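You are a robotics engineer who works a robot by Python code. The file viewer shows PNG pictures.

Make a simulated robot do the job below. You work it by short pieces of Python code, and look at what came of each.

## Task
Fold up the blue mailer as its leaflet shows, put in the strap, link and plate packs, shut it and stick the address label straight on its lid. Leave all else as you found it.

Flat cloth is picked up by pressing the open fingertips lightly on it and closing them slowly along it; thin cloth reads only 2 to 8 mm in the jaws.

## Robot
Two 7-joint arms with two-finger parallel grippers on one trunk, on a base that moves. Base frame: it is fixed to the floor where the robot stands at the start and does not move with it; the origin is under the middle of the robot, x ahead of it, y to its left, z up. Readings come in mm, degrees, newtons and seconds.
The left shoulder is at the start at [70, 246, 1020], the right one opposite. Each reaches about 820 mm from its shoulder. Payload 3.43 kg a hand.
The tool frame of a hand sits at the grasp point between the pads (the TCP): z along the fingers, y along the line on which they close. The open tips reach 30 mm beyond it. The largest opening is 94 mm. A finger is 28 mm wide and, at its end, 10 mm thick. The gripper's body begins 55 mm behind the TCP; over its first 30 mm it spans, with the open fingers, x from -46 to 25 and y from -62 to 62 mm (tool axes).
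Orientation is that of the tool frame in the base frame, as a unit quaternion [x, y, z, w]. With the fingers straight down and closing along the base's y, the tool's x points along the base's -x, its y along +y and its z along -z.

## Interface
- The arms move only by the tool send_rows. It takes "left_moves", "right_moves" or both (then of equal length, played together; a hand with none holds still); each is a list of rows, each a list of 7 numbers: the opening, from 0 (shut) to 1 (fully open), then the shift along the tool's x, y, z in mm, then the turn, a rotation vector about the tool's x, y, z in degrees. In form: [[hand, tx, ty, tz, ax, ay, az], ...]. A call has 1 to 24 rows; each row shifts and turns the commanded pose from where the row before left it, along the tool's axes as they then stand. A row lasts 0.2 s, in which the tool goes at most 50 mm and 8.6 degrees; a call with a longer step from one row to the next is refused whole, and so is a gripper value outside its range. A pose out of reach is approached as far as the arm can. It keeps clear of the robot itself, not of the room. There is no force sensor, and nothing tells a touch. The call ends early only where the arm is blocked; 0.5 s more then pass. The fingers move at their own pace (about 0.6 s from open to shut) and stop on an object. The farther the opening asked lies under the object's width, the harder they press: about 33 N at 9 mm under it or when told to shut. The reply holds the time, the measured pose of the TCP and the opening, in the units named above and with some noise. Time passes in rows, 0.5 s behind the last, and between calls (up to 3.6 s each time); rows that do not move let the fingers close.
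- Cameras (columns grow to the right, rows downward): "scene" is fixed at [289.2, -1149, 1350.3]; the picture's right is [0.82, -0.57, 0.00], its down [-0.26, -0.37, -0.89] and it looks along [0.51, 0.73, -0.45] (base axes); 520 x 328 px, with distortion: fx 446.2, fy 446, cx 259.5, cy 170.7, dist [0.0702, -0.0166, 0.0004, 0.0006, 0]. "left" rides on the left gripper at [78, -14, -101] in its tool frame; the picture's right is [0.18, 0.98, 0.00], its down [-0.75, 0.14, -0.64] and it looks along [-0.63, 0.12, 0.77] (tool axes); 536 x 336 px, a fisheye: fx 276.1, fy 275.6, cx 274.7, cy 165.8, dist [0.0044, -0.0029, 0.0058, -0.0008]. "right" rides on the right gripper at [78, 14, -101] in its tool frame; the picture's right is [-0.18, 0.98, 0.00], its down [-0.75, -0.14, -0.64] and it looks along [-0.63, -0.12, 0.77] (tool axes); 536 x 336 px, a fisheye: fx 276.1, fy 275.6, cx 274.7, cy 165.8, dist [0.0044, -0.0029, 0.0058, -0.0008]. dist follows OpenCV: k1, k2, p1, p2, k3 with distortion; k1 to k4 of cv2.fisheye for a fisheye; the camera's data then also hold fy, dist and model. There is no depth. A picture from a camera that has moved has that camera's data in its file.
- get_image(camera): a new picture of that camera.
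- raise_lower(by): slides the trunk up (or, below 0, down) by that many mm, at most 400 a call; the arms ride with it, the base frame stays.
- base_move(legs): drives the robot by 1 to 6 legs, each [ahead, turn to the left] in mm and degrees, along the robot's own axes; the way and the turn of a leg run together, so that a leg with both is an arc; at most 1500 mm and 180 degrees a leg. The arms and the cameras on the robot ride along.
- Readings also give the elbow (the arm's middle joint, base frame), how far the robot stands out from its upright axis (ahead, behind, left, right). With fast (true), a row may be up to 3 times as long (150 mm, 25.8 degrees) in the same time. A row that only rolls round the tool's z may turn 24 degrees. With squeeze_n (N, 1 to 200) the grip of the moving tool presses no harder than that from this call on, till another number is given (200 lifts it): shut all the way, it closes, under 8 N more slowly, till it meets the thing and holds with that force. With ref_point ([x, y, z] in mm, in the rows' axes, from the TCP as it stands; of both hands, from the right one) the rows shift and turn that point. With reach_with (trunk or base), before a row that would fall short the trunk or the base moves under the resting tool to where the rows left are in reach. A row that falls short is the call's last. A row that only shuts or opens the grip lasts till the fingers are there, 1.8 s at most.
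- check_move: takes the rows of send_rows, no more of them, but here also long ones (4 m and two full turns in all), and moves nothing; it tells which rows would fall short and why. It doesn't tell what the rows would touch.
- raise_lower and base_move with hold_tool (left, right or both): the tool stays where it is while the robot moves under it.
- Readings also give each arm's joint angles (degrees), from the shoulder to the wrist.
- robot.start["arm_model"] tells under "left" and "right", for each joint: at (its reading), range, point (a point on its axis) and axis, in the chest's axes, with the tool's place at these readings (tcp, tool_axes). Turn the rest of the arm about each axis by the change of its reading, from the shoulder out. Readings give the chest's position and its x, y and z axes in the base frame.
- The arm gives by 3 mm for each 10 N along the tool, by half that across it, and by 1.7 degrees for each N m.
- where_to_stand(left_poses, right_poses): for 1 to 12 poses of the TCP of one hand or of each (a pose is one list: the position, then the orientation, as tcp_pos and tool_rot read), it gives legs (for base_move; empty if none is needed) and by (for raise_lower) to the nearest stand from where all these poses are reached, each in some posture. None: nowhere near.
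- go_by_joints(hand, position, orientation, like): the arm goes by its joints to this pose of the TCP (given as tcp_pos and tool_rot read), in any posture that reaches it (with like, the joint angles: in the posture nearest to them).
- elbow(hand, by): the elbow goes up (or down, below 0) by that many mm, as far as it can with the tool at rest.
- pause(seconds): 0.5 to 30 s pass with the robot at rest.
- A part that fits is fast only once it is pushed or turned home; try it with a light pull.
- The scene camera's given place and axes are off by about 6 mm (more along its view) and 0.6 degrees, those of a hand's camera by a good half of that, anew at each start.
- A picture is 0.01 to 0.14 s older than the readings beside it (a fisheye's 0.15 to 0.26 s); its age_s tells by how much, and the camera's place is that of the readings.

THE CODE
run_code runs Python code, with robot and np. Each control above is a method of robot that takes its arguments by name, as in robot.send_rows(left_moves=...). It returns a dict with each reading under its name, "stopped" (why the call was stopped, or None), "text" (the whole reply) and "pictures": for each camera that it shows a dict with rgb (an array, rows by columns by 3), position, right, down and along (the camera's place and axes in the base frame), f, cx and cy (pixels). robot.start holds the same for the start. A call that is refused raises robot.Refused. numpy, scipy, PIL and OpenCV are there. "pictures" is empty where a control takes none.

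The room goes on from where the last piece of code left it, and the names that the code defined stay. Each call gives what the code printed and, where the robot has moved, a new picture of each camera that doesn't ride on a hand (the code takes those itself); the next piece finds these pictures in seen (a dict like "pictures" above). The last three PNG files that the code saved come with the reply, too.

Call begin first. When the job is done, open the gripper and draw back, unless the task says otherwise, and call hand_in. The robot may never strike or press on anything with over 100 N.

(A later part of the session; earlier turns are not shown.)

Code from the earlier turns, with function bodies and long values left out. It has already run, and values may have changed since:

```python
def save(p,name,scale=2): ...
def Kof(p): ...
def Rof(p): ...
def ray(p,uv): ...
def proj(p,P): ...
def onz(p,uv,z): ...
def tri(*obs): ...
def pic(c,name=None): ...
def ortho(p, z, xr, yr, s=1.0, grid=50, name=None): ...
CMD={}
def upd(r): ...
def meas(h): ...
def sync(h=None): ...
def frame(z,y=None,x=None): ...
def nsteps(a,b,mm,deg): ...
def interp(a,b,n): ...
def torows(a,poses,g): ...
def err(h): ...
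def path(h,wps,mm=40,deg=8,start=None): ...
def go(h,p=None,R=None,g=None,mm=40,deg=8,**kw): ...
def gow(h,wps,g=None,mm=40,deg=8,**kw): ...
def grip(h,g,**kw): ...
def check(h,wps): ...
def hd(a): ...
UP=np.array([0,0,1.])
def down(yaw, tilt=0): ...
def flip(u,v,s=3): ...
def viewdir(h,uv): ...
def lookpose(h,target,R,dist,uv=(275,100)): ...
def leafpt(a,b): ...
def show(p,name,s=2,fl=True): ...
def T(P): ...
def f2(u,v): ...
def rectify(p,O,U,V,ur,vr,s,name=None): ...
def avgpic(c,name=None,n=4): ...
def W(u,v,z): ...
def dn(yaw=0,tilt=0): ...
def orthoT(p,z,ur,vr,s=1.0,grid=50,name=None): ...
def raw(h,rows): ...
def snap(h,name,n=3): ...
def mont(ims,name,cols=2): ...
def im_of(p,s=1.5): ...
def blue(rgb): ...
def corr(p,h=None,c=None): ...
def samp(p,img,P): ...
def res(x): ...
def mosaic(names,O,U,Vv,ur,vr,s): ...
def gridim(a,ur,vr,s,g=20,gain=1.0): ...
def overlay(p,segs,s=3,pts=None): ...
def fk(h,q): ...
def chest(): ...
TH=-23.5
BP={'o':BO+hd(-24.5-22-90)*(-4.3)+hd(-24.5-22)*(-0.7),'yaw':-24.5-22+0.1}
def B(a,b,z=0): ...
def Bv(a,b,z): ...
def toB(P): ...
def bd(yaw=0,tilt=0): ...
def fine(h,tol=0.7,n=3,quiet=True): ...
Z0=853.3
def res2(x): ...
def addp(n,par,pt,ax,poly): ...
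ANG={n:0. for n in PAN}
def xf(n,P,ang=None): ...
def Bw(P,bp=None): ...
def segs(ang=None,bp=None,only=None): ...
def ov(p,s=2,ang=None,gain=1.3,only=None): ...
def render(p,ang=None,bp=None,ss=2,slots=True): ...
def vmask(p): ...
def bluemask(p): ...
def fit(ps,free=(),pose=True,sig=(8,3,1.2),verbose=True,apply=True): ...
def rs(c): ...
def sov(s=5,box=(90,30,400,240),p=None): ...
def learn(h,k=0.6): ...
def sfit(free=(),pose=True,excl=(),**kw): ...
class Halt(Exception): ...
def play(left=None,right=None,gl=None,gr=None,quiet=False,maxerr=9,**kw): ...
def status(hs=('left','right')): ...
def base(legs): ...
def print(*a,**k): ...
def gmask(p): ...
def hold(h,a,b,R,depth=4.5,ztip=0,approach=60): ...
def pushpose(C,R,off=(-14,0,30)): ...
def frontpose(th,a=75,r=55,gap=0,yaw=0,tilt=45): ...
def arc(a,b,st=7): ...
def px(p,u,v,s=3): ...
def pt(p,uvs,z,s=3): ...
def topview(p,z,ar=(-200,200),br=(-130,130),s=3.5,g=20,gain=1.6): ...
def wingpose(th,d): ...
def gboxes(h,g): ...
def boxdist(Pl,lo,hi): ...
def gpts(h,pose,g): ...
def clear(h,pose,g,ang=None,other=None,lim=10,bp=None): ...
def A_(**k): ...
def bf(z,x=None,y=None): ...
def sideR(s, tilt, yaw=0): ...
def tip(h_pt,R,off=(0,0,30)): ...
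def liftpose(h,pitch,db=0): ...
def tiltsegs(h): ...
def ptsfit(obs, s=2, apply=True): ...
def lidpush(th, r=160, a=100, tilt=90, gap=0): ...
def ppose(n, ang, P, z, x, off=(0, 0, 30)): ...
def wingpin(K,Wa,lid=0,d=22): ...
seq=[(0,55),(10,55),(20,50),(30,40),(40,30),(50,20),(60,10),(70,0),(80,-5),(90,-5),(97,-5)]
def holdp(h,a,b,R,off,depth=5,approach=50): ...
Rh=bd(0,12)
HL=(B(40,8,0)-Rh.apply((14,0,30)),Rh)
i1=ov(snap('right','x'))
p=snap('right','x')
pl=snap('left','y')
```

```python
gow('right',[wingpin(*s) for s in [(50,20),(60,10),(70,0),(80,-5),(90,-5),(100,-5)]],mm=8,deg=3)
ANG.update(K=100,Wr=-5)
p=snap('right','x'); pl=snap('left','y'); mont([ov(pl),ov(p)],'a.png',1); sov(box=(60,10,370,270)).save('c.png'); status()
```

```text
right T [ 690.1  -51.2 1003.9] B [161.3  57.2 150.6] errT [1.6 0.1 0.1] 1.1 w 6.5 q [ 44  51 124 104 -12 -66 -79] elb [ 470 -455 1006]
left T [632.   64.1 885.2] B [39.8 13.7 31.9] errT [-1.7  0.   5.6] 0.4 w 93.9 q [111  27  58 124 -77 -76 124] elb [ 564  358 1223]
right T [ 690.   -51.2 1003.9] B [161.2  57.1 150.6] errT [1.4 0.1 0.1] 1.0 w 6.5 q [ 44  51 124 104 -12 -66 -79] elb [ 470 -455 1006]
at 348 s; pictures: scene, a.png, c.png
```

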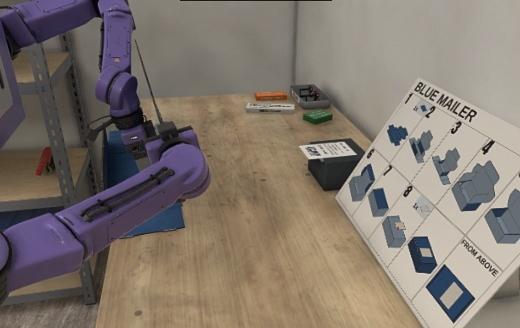

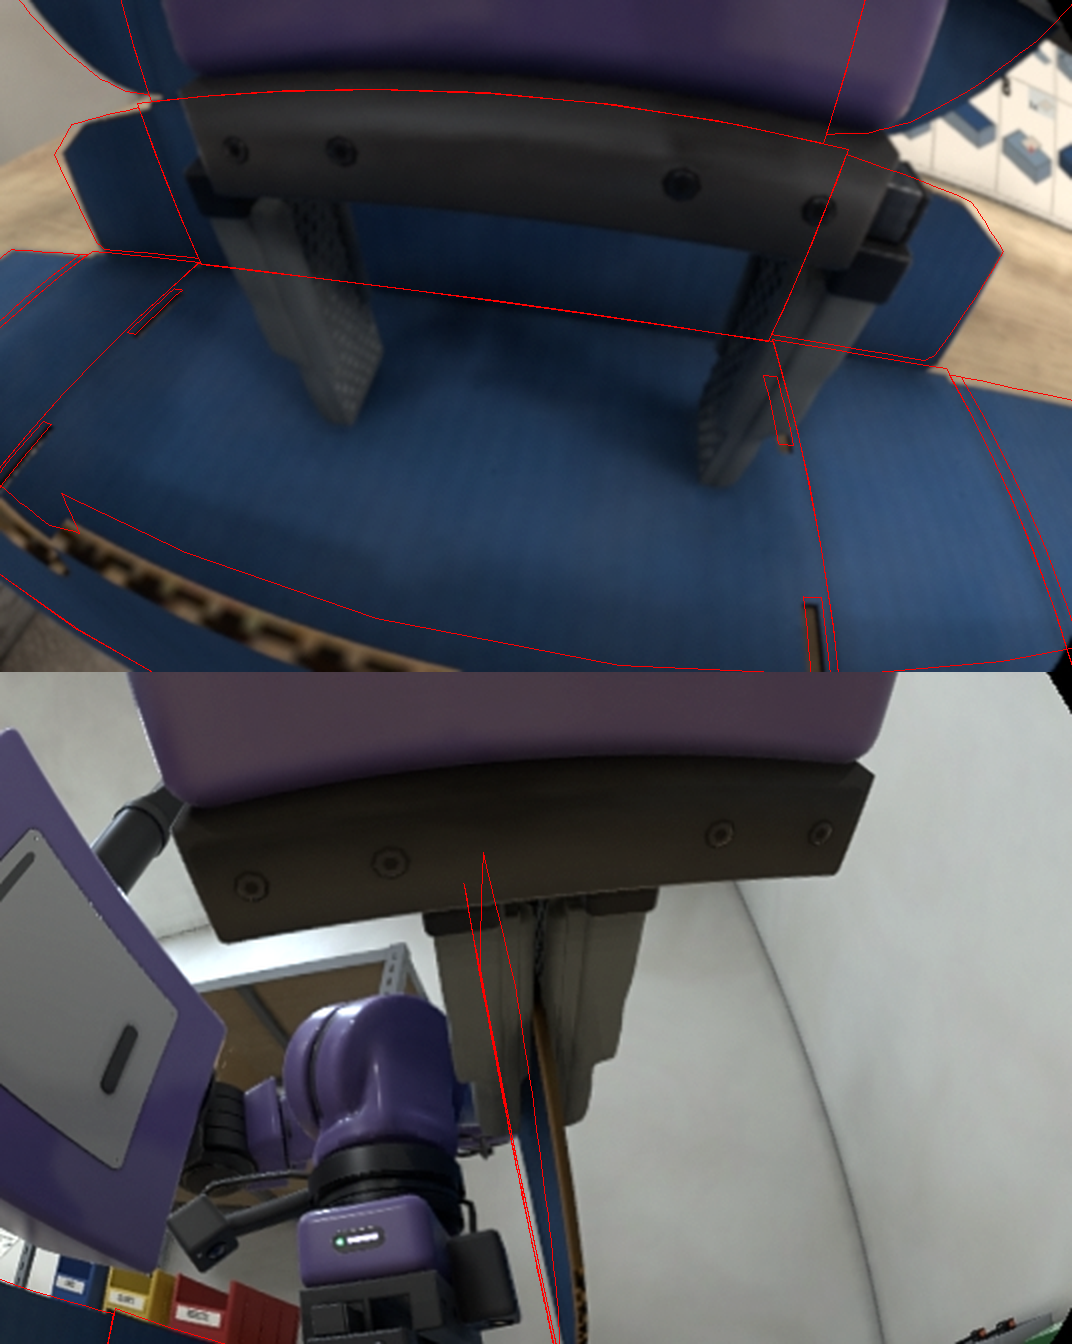

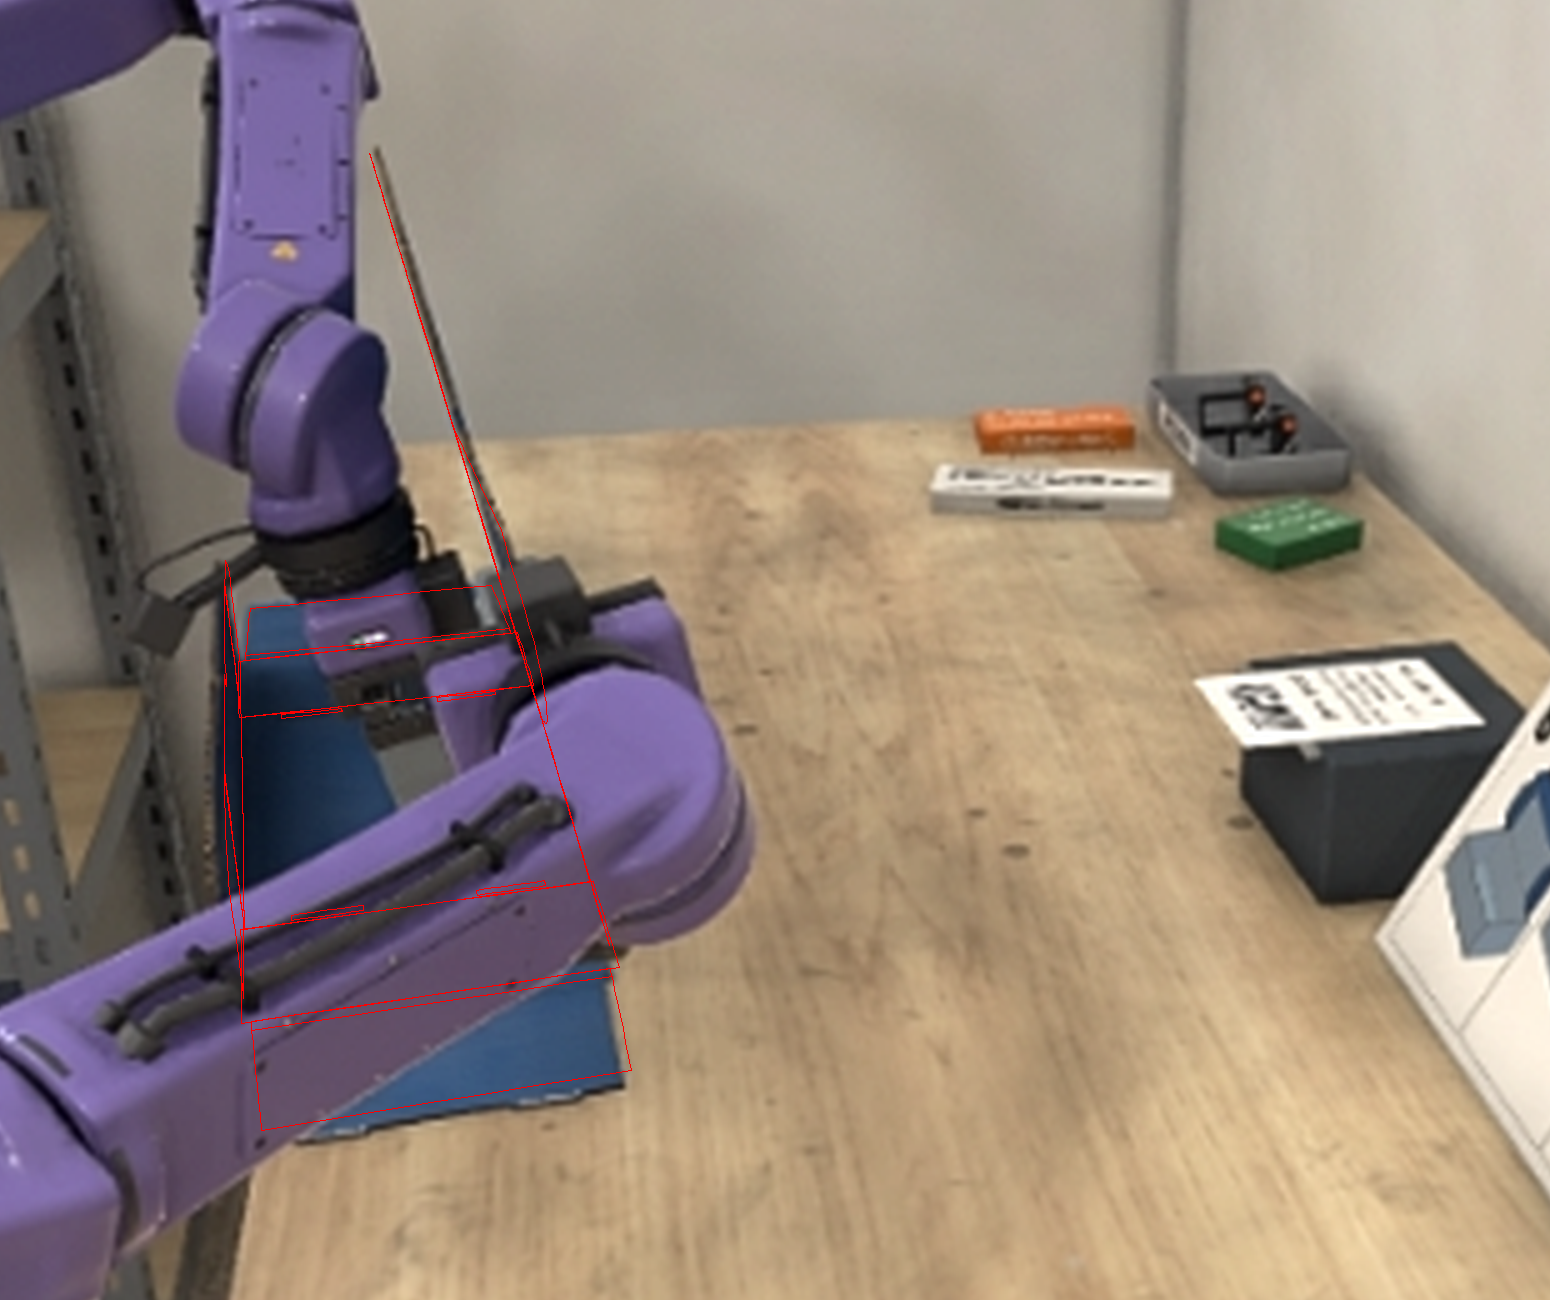

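```python
gow('right',[wingpin(*s) for s in [(90,-5),(80,-5),(70,-5),(60,-3),(56,0)]],mm=10,deg=4)
grip('right',0.45)
go('right',*wingpin(54,0,d=100),mm=12)
go('right',B(330,130,150),bd(85,35),g=1)
ANG.update(K=52,Wr=10)
p=snap('right','x'); fit([p],('K','lid','Wr'),pose=False); ov(p,3).save('a.png')
```

```text
right T [793.6 -39.4 978.2] B [162.3 161.4 124.9] errT [-0.7 -0.9 -0.2] 0.8 w 6.5 q [ 57  38 112  77  -2 -72 -42] elb [ 531 -402 1017]
right T [793.7 -38.3 976.8] B [161.1 161.7 123.5] errT [-0.6  0.3 -1.6] 0.4 w 42.5 q [ 57  38 112  77  -2 -71 -42] elb [ 530 -398 1017]
right T [ 807.3 -117.   972.8] B [241.  165.6 119.5] errT [-0.8 -1.6 -2.5] 0.4 w 42.5 q [ 57  43 114  71   5 -85 -37] elb [ 523 -423 1027]
right T [ 781.  -209.5 1000.4] B [329.5 128.1 147.1] errT [-1.9  0.3 -2.9] 0.3 w 93.9 q [ 80  59 105  93 -37 -93 -31] elb [ 492 -482 1120]
box at [613.5 101.8 853.3] yaw 6.03 {'K': np.float64(54.5), 'lid': np.float64(1.2), 'Wr': np.float64(4.3)} rms 0.0771
at 358 s; pictures: scene, a.png
```

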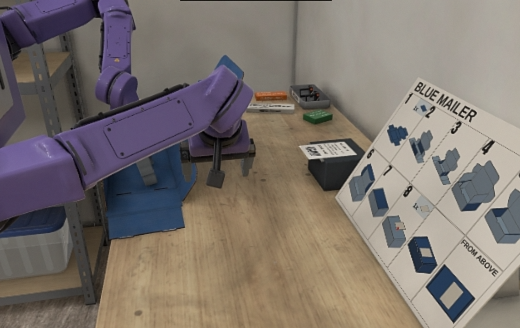

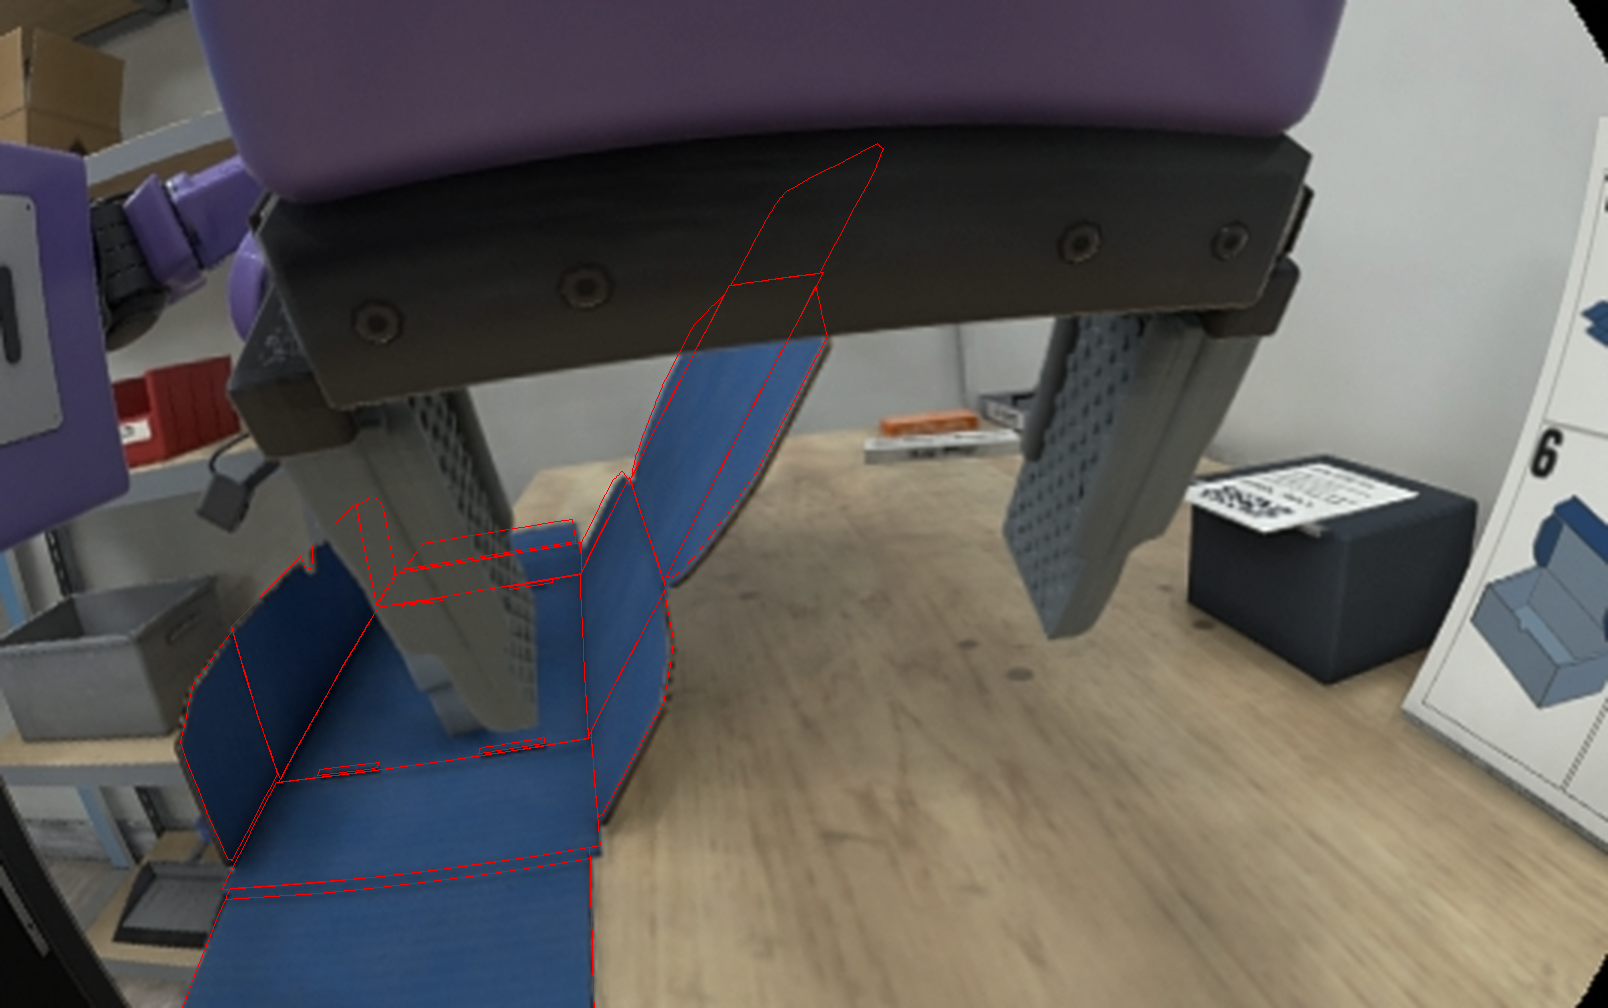

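```python
def earpin(K,beta,a,r,cs=1,back=0):
    b=np.radians(beta); z=np.array([-np.cos(b),-np.sin(b),0]); x=cs*np.array([-np.sin(b),np.cos(b),0])
    return ppose('K',A_(K=K),np.array([a,76.2+r,-1.4])-z*back,z,x)
for beta,a,r in [(20,112,58),(24,115,55),(28,120,52),(28,112,55),(35,125,50),(24,125,58),(15,110,62)]:
  for cs in(1,-1):
    print(beta,a,r,cs,'|',clear('right',earpin(54,beta,a,r,cs),0.25,A_(K=54)),'|',clear('right',earpin(139,beta,a,r,cs),0.07,A_(K=139)))
```

```text
20 112 58 1 |  | K-tipB:2 lid-tipB:6 Ker-finB:2 Wr-tipB:7 Sr-body:7 Pr-body:7 Ir-body:9
20 112 58 -1 | Wr-box:5 Ir-cam:6 table-cam:2 | K-tipA:2 lid-tipA:6 Ker-finA:2 Wr-tipA:7 Wr-box:5 Sr-body:7 Pr-body:7 Ir-cam:-13 table-cam:-16 table-stalk:4
24 115 55 1 | Wr-cam:5 | K-tipA:2 lid-tipB:9 Ker-finB:2 Wr-tipB:9 Wr-cam:5 Sr-body:10 Pr-body:10
24 115 55 -1 | Wr-box:3 table-cam:8 | K-tipA:2 lid-tipA:9 Ker-finA:2 Wr-tipA:9 Wr-box:3 Sr-body:10 Pr-body:10 Ir-cam:-10 table-cam:-14 table-stalk:10
28 120 52 1 | Wr-cam:1 | K-tipA:2 Ker-finA:2 Wr-cam:1
28 120 52 -1 | Wr-box:2 | K-tipB:2 Ker-finB:2 Wr-box:2 Ir-cam:-7 table-cam:-9
28 112 55 1 | Wr-cam:-0 | K-tipB:2 lid-tipB:8 Ker-finB:2 Wr-finB:6 Wr-cam:-0
28 112 55 -1 | Wr-box:-5 | K-tipA:2 lid-tipA:8 Ker-finA:2 Wr-finA:6 Wr-box:-5 Ir-cam:-6 table-cam:-7
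35 125 50 1 | Wr-cam:-0 | K-tipB:2 Ker-finA:2 Wr-cam:-0
35 125 50 -1 | Wr-box:-4 | K-tipB:2 Ker-tipB:2 Wr-box:-4 Ir-cam:-0 table-cam:2
24 125 58 1 |  | K-tipB:2 Ker-finA:2
24 125 58 -1 | Wr-box:10 | K-tipA:2 Ker-finB:2 Wr-box:10 Ir-cam:-10 table-cam:-12
15 110 62 1 | Ker-body:8 | K-tipB:2 lid-tipB:3 Ker-finB:2 Ker-body:8 Wr-tipB:4 Sr-body:5 Pr-body:5 Ir-body:6 table-body:8
15 110 62 -1 | Ker-body:8 Wr-box:10 Ir-cam:-2 table-cam:-6 | K-tipA:2 lid-tipA:3 Ker-finA:2 Ker-body:8 Wr-tipA:4 Wr-box:10 Sr-body:5 Pr-body:5 Ir-cam:-18 table-body:8 table-cam:-18 table-stalk:-2
at 358 s; pictures: none, as the robot has not moved
```

```python
EP=dict(beta=22,a=114,r=54)
print(clear('right',earpin(54,**EP),0.25,A_(K=54)),'|',clear('right',earpin(139,**EP),0.07,A_(K=139)))
wp=[earpin(54.5,back=110,**EP),earpin(54.5,**EP)]+[earpin(k,**EP) for k in range(60,145,10)]
print(check('right',wp)['text'])
```

```text
Wr-cam:9 | K-tipA:2 lid-tipB:10 Ker-finB:2 Wr-cam:9 Sr-body:7 Pr-body:7 Ir-body:8 table-body:9
right hand would fall short: row 1, 2, 3, 4, 5, 6, 7, 8, 9, 10, 11 (row 1: joint 3, 7 at its end (1 is at the shoulder); short by 12.0 mm and 17.0 degrees; another posture of the arm reaches the last pose; with reach_with the robot looks for a place from which the rows are in reach)
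at 358 s; pictures: scene
```

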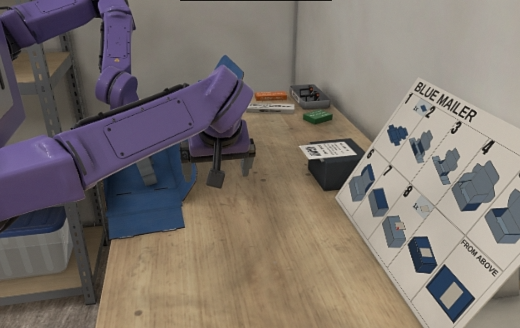

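```python
pre=earpin(54.5,back=110,**EP)
w1=(B(340,140,160),sideR(1,50)); w2=(B(320,150,150),bf((-0.93,-0.1,-0.35),x=(0,-0.3,1)))
print(check('right',[w1,w2,pre]+wp[1:])['text'])
```

```text
every row is in reach
at 358 s; pictures: scene
```

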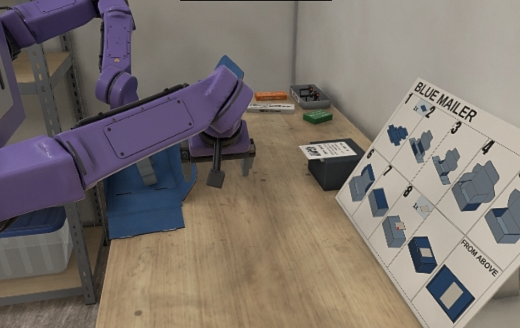

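```python
def clearpath(h,wps,g,ang=None,other=None,lim=10,step=3):
    ps=path(h,wps); out=set()
    for i,w in enumerate(ps):
        if i%step==0 or i==len(ps)-1:
            c=clear(h,w,g,ang,other,lim)
            if c: print('  row',i,'/',len(ps),c)
clearpath('right',[w1,w2,pre],0.3,other=(CMD['left'],1))
gow('right',[w1,w2,pre],g=0.3); learn('right')
go('right',*earpin(54.5,back=75,**EP),mm=15); learn('right')
p=snap('right','x'); ov(p,2).save('a.png')
```

```text
right T [ 781.6 -121.1  937.3] B [241.8 139.5  84. ] errT [ 0.1  2.  -1.8] 0.3 w 28.5 q [ 87  41  69  69  19 -91 136] elb [ 556 -412 1115]
right T [770.1 -91.  927.2] B [210.5 131.7  73.9] errT [ 0.1  0.9 -1.3] 0.3 w 28.5 q [ 87  40  68  73  17 -84 133] elb [ 561 -410 1115]
at 365 s; pictures: scene, a.png
```

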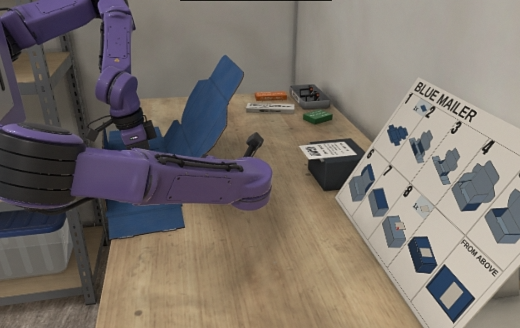

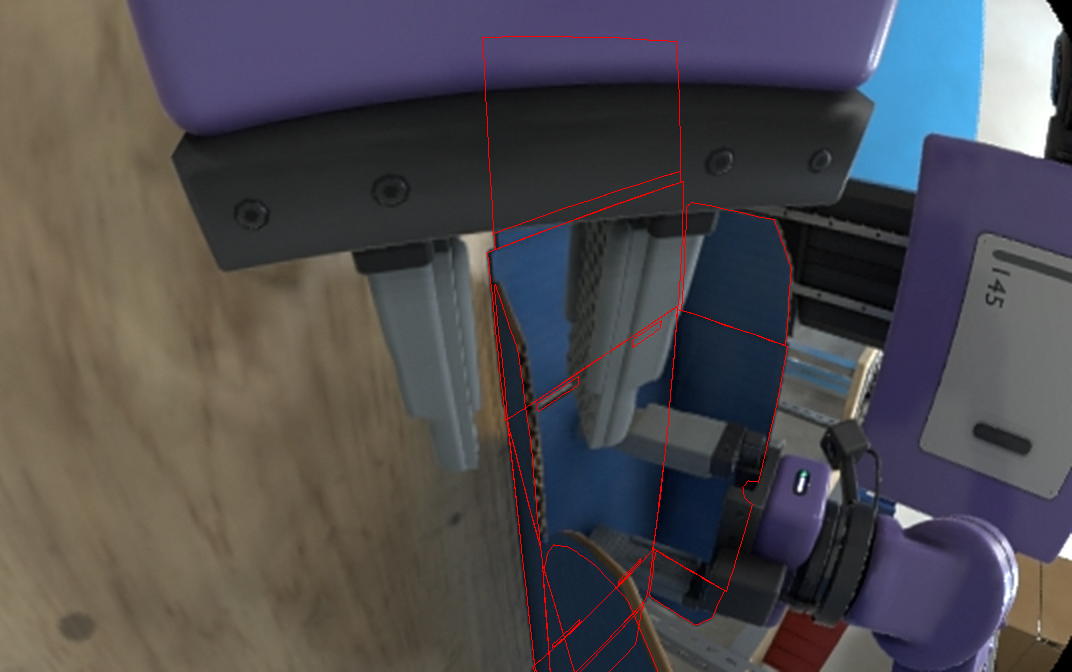

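```python
go('right',*earpin(55,back=3,**EP),mm=10); learn('right'); go('right',*earpin(55,**EP))
grip('right',0)
go('left',CMD['left'][0]+Bv(0,-10,40),mm=12)
gow('left',[(B(0,-10,135),bd(0,5)),(B(-150,-10,160),bd(-30,0)),(B(-340,0,150),bd(-90,30))])
pl=snap('left','y'); ov(pl,2).save('a.png'); status()
```

```text
right T [744.4 -28.4 905.9] B [145.2 113.9  52.6] errT [-1.4 -0.8 -1. ] 0.3 w 28.5 q [ 83  35  70  78  12 -72 129] elb [ 567 -389 1103]
right T [746.2 -24.4 905.2] B [141.6 116.2  51.9] errT [ 1.4  0.4 -0.7] 0.5 w 28.5 q [ 83  34  70  77  12 -72 129] elb [ 568 -384 1102]
right T [744.1 -25.2 906.6] B [142.  114.1  53.3] errT [-0.7 -0.3  0.7] 0.4 w 6.3 q [ 83  34  70  77  12 -73 129] elb [ 570 -385 1100]
left T [622.9  64.5 923.6] B [38.2  4.7 70.3] errT [-0.9  1.7  4. ] 0.2 w 93.9 q [116  29  62 127 -70 -79 124] elb [ 553  361 1246]
left T [ 571.7  438.  1004.4] B [-338.8   -0.4  151.1] errT [-0.2 -1.3  1.1] 0.3 w 93.9 q [ 137  116   60  116  -24 -130  -24] elb [ 244  515 1054]
left T [ 571.7  438.6 1004.3] B [-339.3   -0.3  151. ] errT [-0.2 -0.7  1. ] 0.3 w 93.9 q [ 137  116   60  116  -24 -130  -24] elb [ 244  515 1054]
right T [745.6 -25.1 906. ] B [142.1 115.6  52.7] errT [ 0.8 -0.2  0.1] 0.3 w 6.1 q [ 83  35  70  77  12 -72 129] elb [ 573 -386 1102]
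at 374 s; pictures: scene, a.png
```

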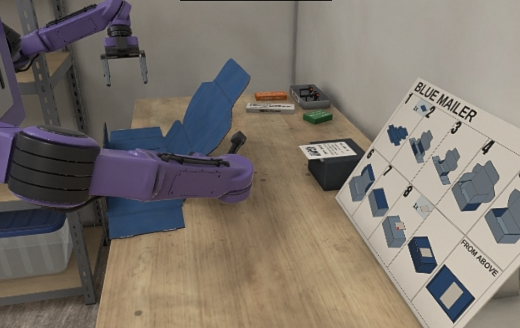

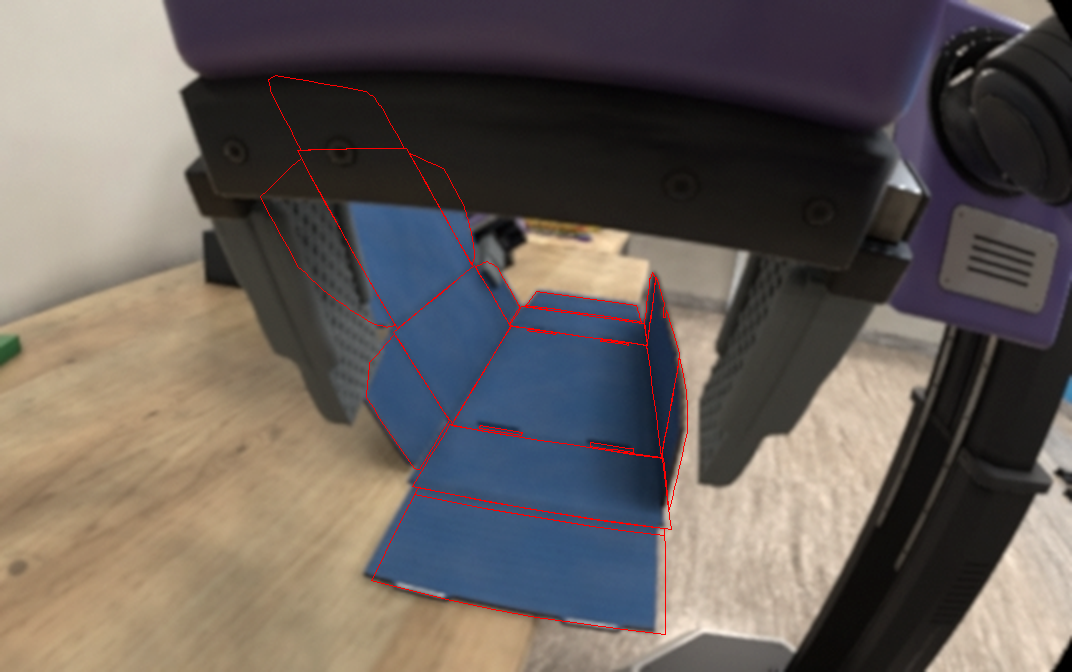

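```python
def ep(k): w=earpin(k,**EP); return (w[0]+UP*1.0,w[1])
gow('right',[ep(k) for k in arc(58,112,6)],mm=8,deg=4)
ANG['K']=112
pl=snap('left','y'); fit([pl],('K',),apply=False); ov(pl,2).save('a.png')
```

```text
right T [685.8 -33.5 916.3] B [143.2  55.1  63. ] errT [ 2.2 -1.1  1. ] 0.3 w 6.0 q [ 77  56  78 112 -17 -31  74] elb [ 497 -469 1095]
box at [617.9  92.9 853.3] yaw 4.52 {'K': np.float64(108.9)} rms 0.0325
at 380 s; pictures: scene, a.png
```

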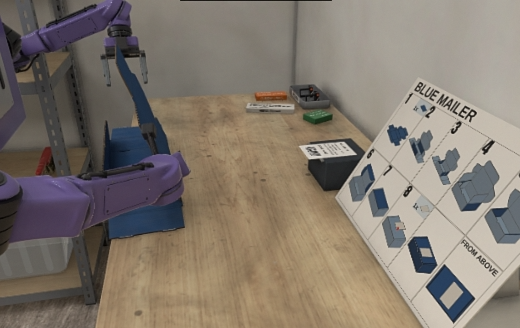

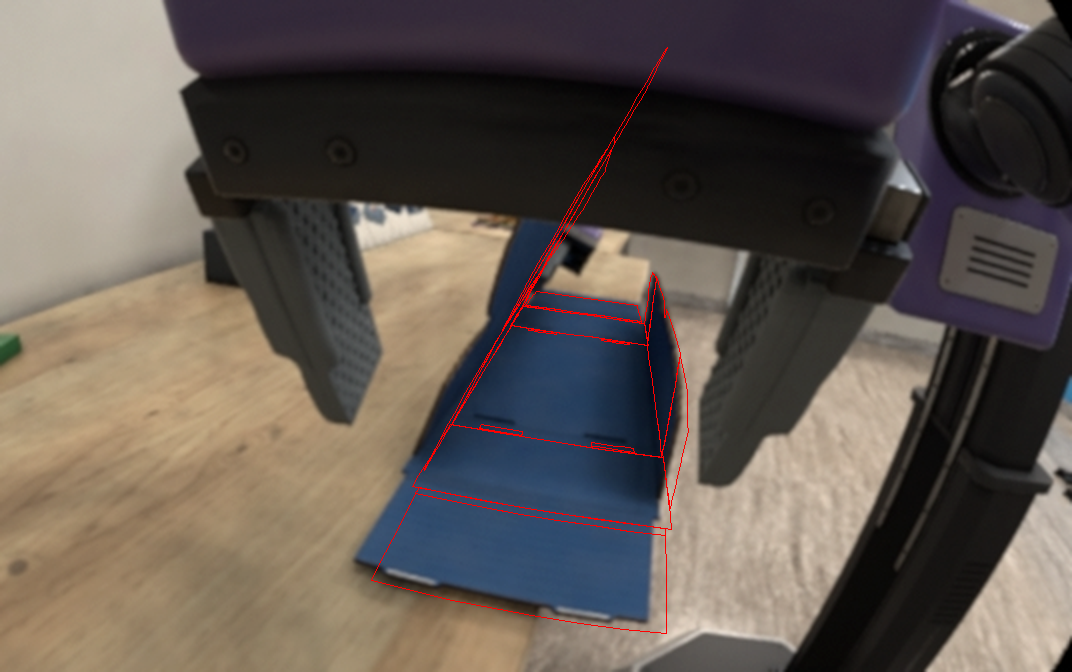

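```python
i1=sov(4,(40,30,250,260))
gow('right',[ep(k) for k in arc(116,136,5)],mm=8,deg=3)
ANG['K']=136
i2=sov(4,(40,30,250,260)); mont([i1,i2],'b.png')
pl=snap('left','y'); p=snap('right','x'); mont([ov(pl),ov(p)],'a.png',1)
```

```text
right T [664.5 -37.  902.5] B [144.   33.6  49.2] errT [ 3.6 -1.8  1.9] 0.4 w 6.0 q [ 60  62  90 119 -22 -21  43] elb [ 462 -488 1057]
at 383 s; pictures: scene, b.png, a.png
```

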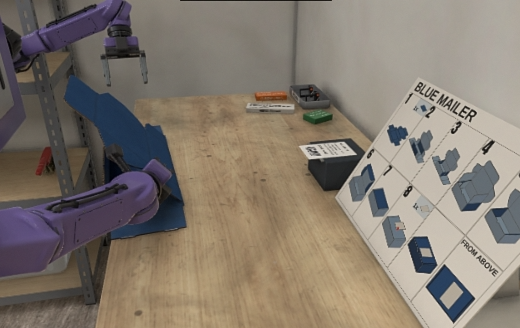

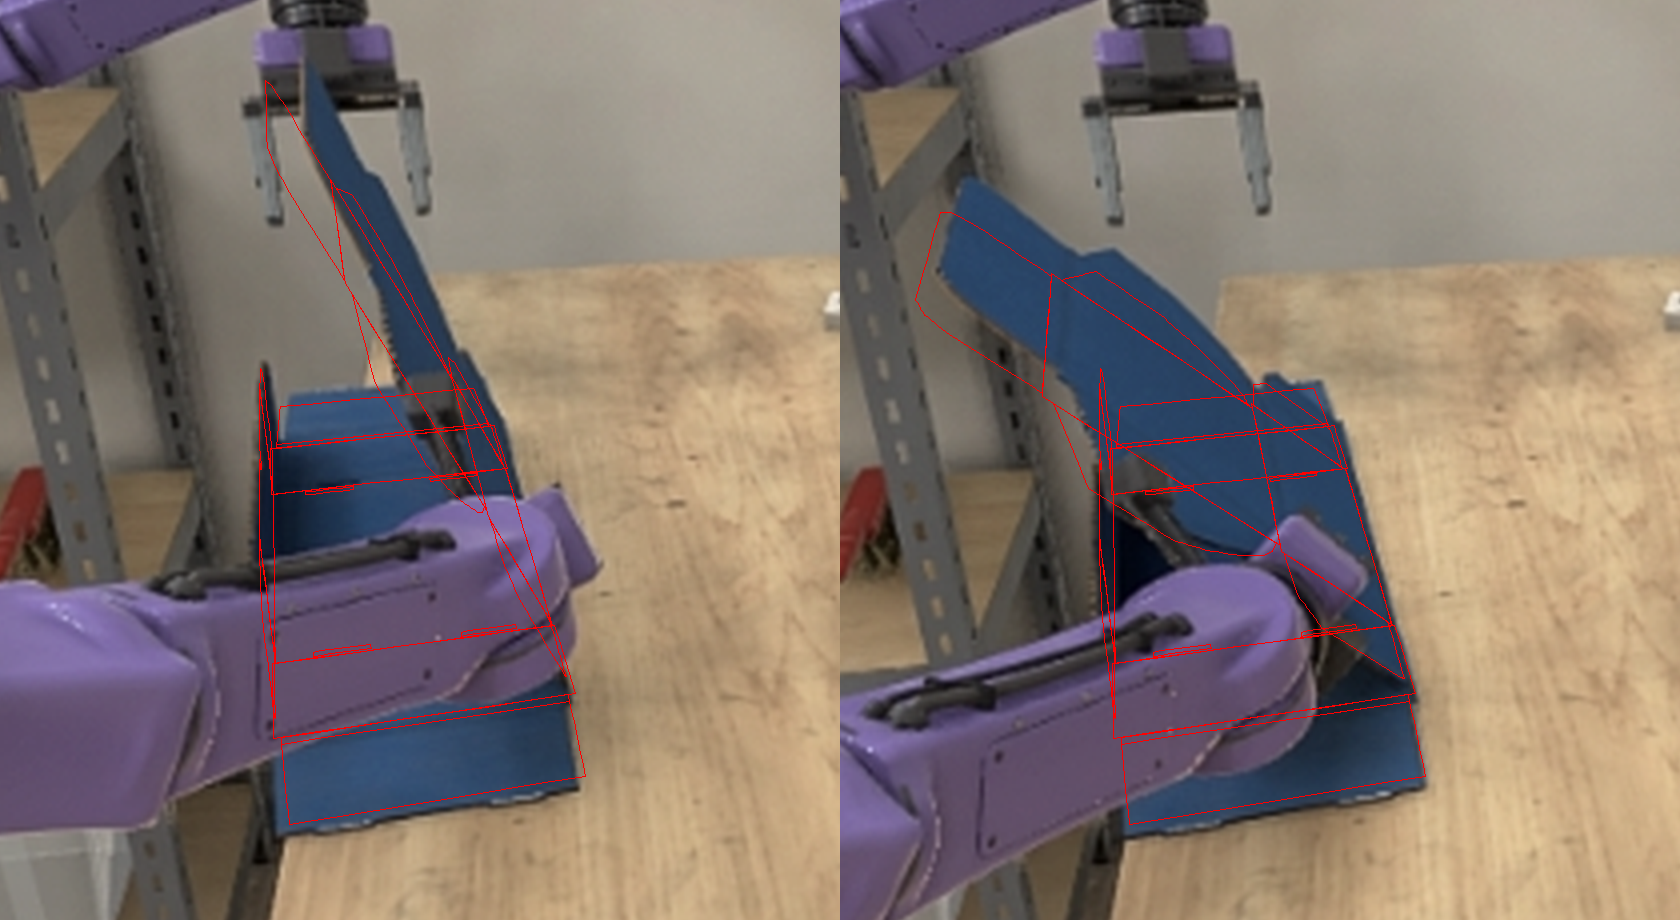

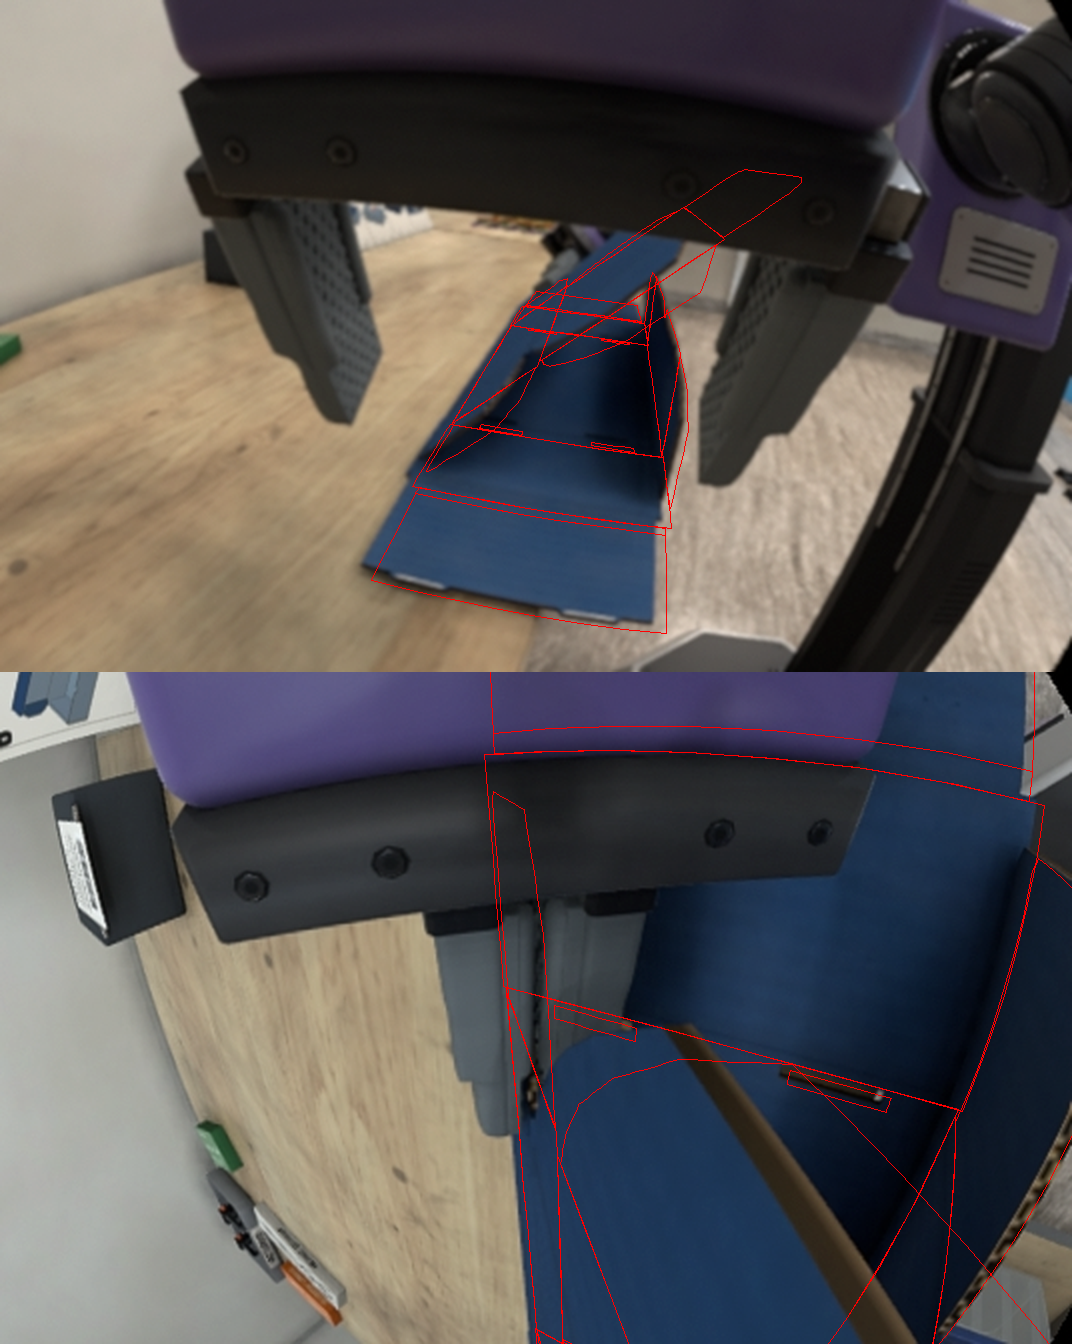

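```python
print(clear('right',ep(142),0.07,A_(K=137)))
gow('right',[ep(k) for k in (139,142.5)],mm=8,deg=2)
ANG['K']=137; i1=sov(4,(40,30,250,260))
gow('right',[ep(k) for k in arc(138,91,6)],mm=8,deg=4)
grip('right',0.5)
ANG['K']=90; i2=sov(4,(40,0,250,230)); mont([i1,i2],'b.png')
pl=snap('left','y'); p=snap('right','x'); fit([pl],('K',)); mont([ov(pl),ov(p)],'a.png',1)
```

```text
K-tipA:-3 lid-tipA:9 Ker-tipA:-4 Wr-tipA:9 Wr-cam:9 Sr-body:4 Pr-body:4 Ir-body:5 table-body:6
right T [658.8 -36.7 897.2] B [143.   28.   43.9] errT [ 2.8 -0.9  2.1] 1.0 w 6.1 q [ 54  62  94 120 -22 -20  34] elb [ 451 -489 1046]
right T [706.5 -31.7 919.6] B [143.9  76.   66.3] errT [-0.2 -2.1  0. ] 0.1 w 6.1 q [ 84  50  73 103  -8 -45  96] elb [ 525 -447 1106]
right T [706.7 -31.3 919.6] B [143.6  76.2  66.3] errT [-0.  -1.8  0. ] 0.2 w 46.5 q [ 84  50  73 102  -8 -45  96] elb [ 525 -447 1106]
box at [615.3  96.2 853.3] yaw 6.64 {'K': np.float64(91.7)} rms 0.0293
at 391 s; pictures: scene, b.png, a.png
```

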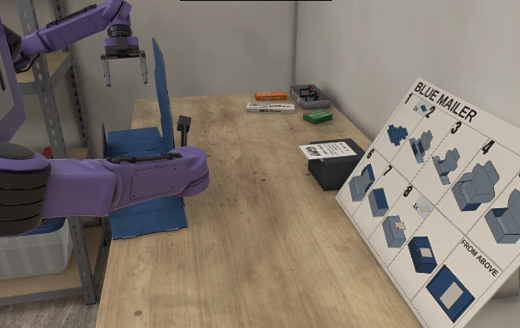

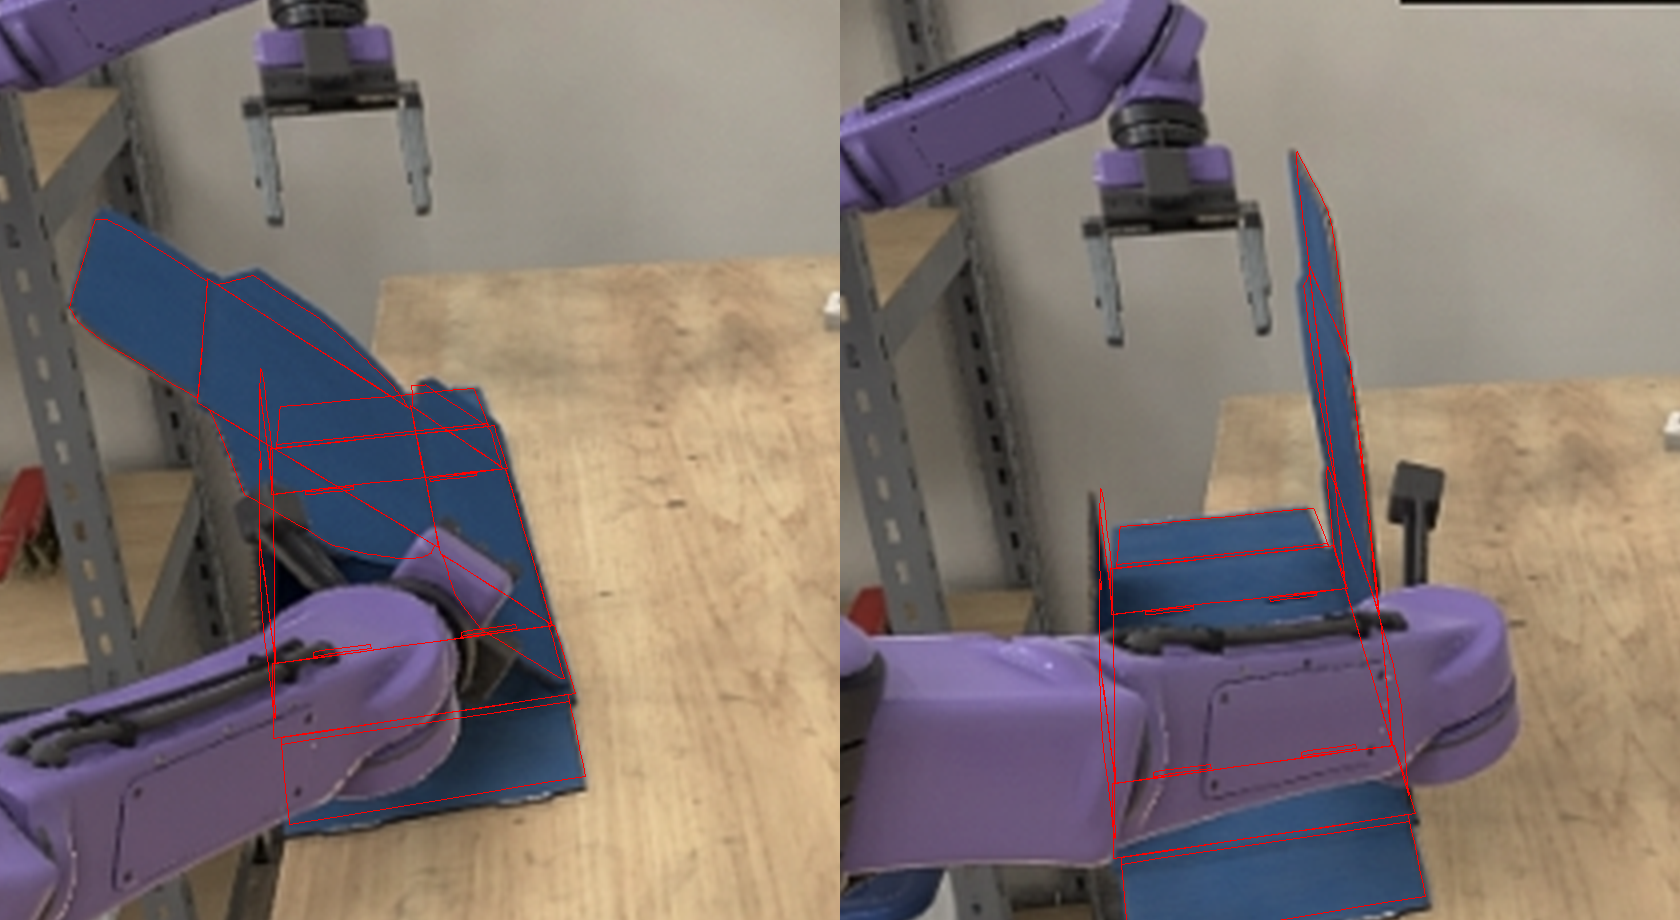

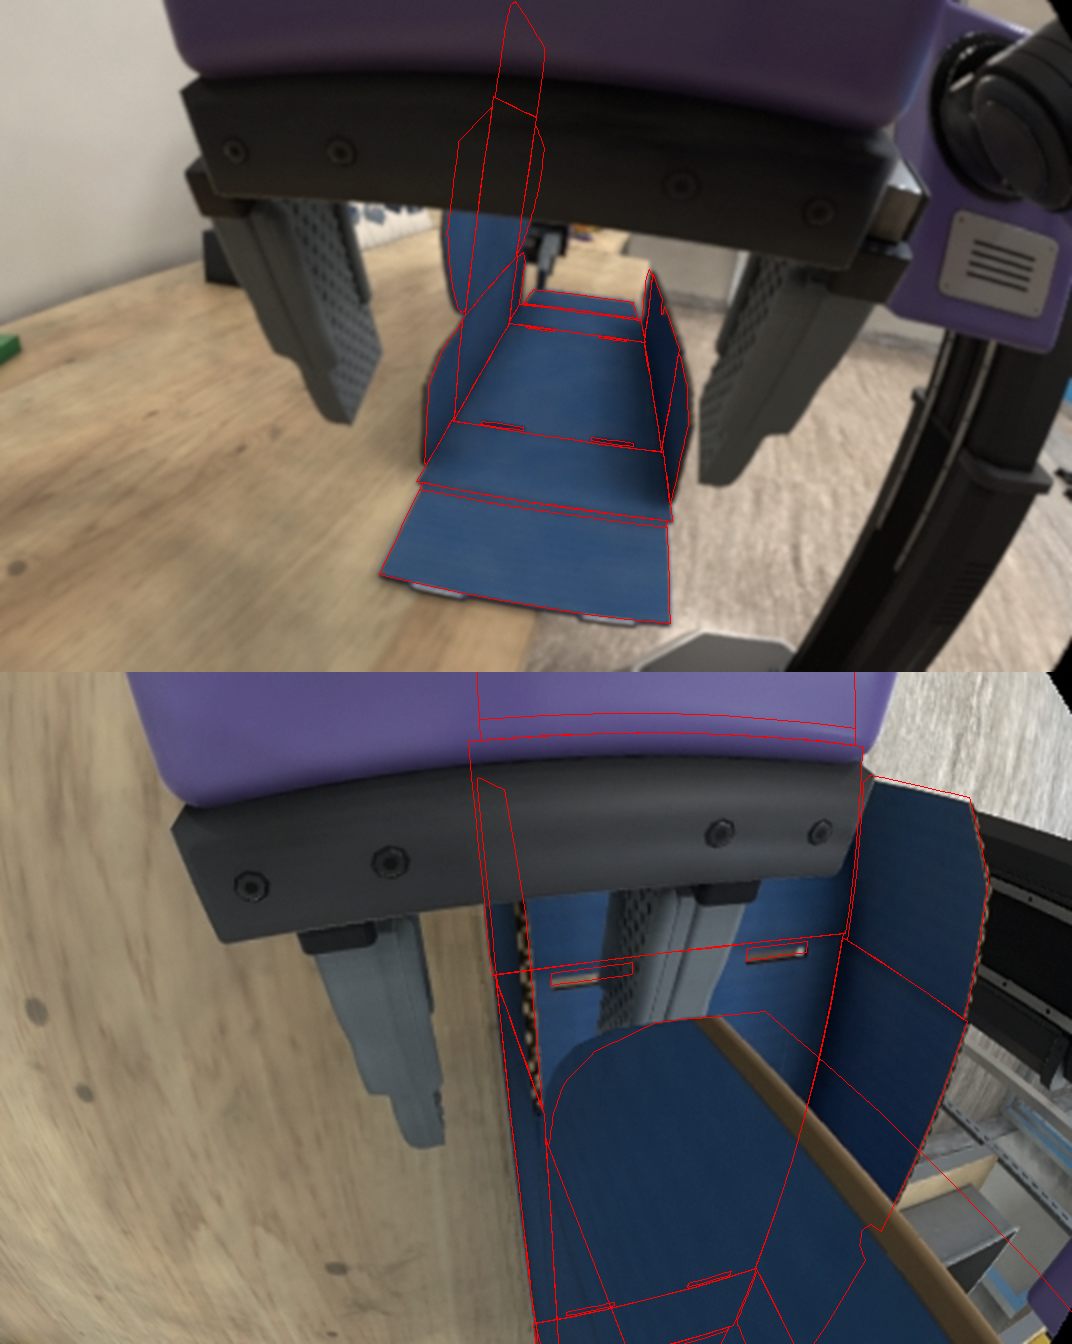

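```python
fit([pl,p],('K',),sig=(3,1.2)); ANG['K']=91
E2=dict(beta=17,a=106,r=55)
print(clear('right',earpin(91,**E2),0.3))
go('right',*earpin(91,**E2),mm=5,g=0.3); grip('right',0)
go('right',*earpin(88.5,**E2),deg=1.5); ANG['K']=88.5
b0=dict(BP); wp=[]
for f in np.linspace(0,1,9)[1:]:
    BP['o']=b0['o']+(W(613,25,Z0)-b0['o'])*f; BP['yaw']=b0['yaw']+(TH-b0['yaw'])*f; w=earpin(88.5,**E2); wp.append((w[0]+UP*0.5,w[1]))
gow('right',wp,mm=10)
grip('right',0.4)
go('right',*earpin(88.5,back=95,**E2),mm=15)
go('left',B(-300,0,160),bd(-90,25))
pl=snap('left','y'); p=snap('right','x'); fit([pl,p],('K','F')); mont([ov(pl),ov(p)],'a.png',1)
```

```text
box at [615.1  98.  853.3] yaw 6.98 {'K': np.float64(90.4)} rms 0.0994
Ker-body:3
right T [710.5 -25.3 918.3] B [135.4  77.4  65. ] errT [ 1.  -0.6  1.2] 0.2 w 28.8 q [ 79  49  77  99  -2 -48  91] elb [ 527 -444 1089]
right T [710.8 -25.1 918.1] B [135.2  77.7  64.8] errT [ 1.3 -0.4  1. ] 0.2 w 6.2 q [ 79  49  77  99  -2 -48  91] elb [ 526 -441 1085]
right T [712.8 -24.9 917.9] B [135.4  79.7  64.6] errT [ 0.6 -0.6  0.9] 0.3 w 6.2 q [ 79  48  77  98  -1 -49  93] elb [ 530 -438 1091]
right T [694.5 -96.8 920.2] B [133.9  79.7  66.9] errT [0.4 0.8 2.7] 0.5 w 6.2 q [ 81  63  74 108  -1 -48  90] elb [ 472 -490 1101]
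right T [694.3 -96.8 920. ] B [133.9  79.6  66.7] errT [0.3 0.8 2.5] 0.2 w 37.5 q [ 81  63  74 108  -1 -48  90] elb [ 474 -491 1104]
right T [ 697.2 -190.5  944.8] B [227.7  80.8  91.5] errT [ 0.8 -2.1  0. ] 0.2 w 37.5 q [ 86  74  72 105   4 -64  96] elb [ 425 -516 1119]
left T [ 604.7  332.5 1015. ] B [-296.9   -2.6  161.7] errT [-2.6 -3.2  1.7] 0.2 w 93.9 q [ 140  100   52  125  -31 -112  -22] elb [ 297  535 1106]
box at [614.1  35.4 853.3] yaw -0.08 {'K': np.float64(89.3), 'F': np.float64(93.9)} rms 0.1055
at 399 s; pictures: scene, a.png
```

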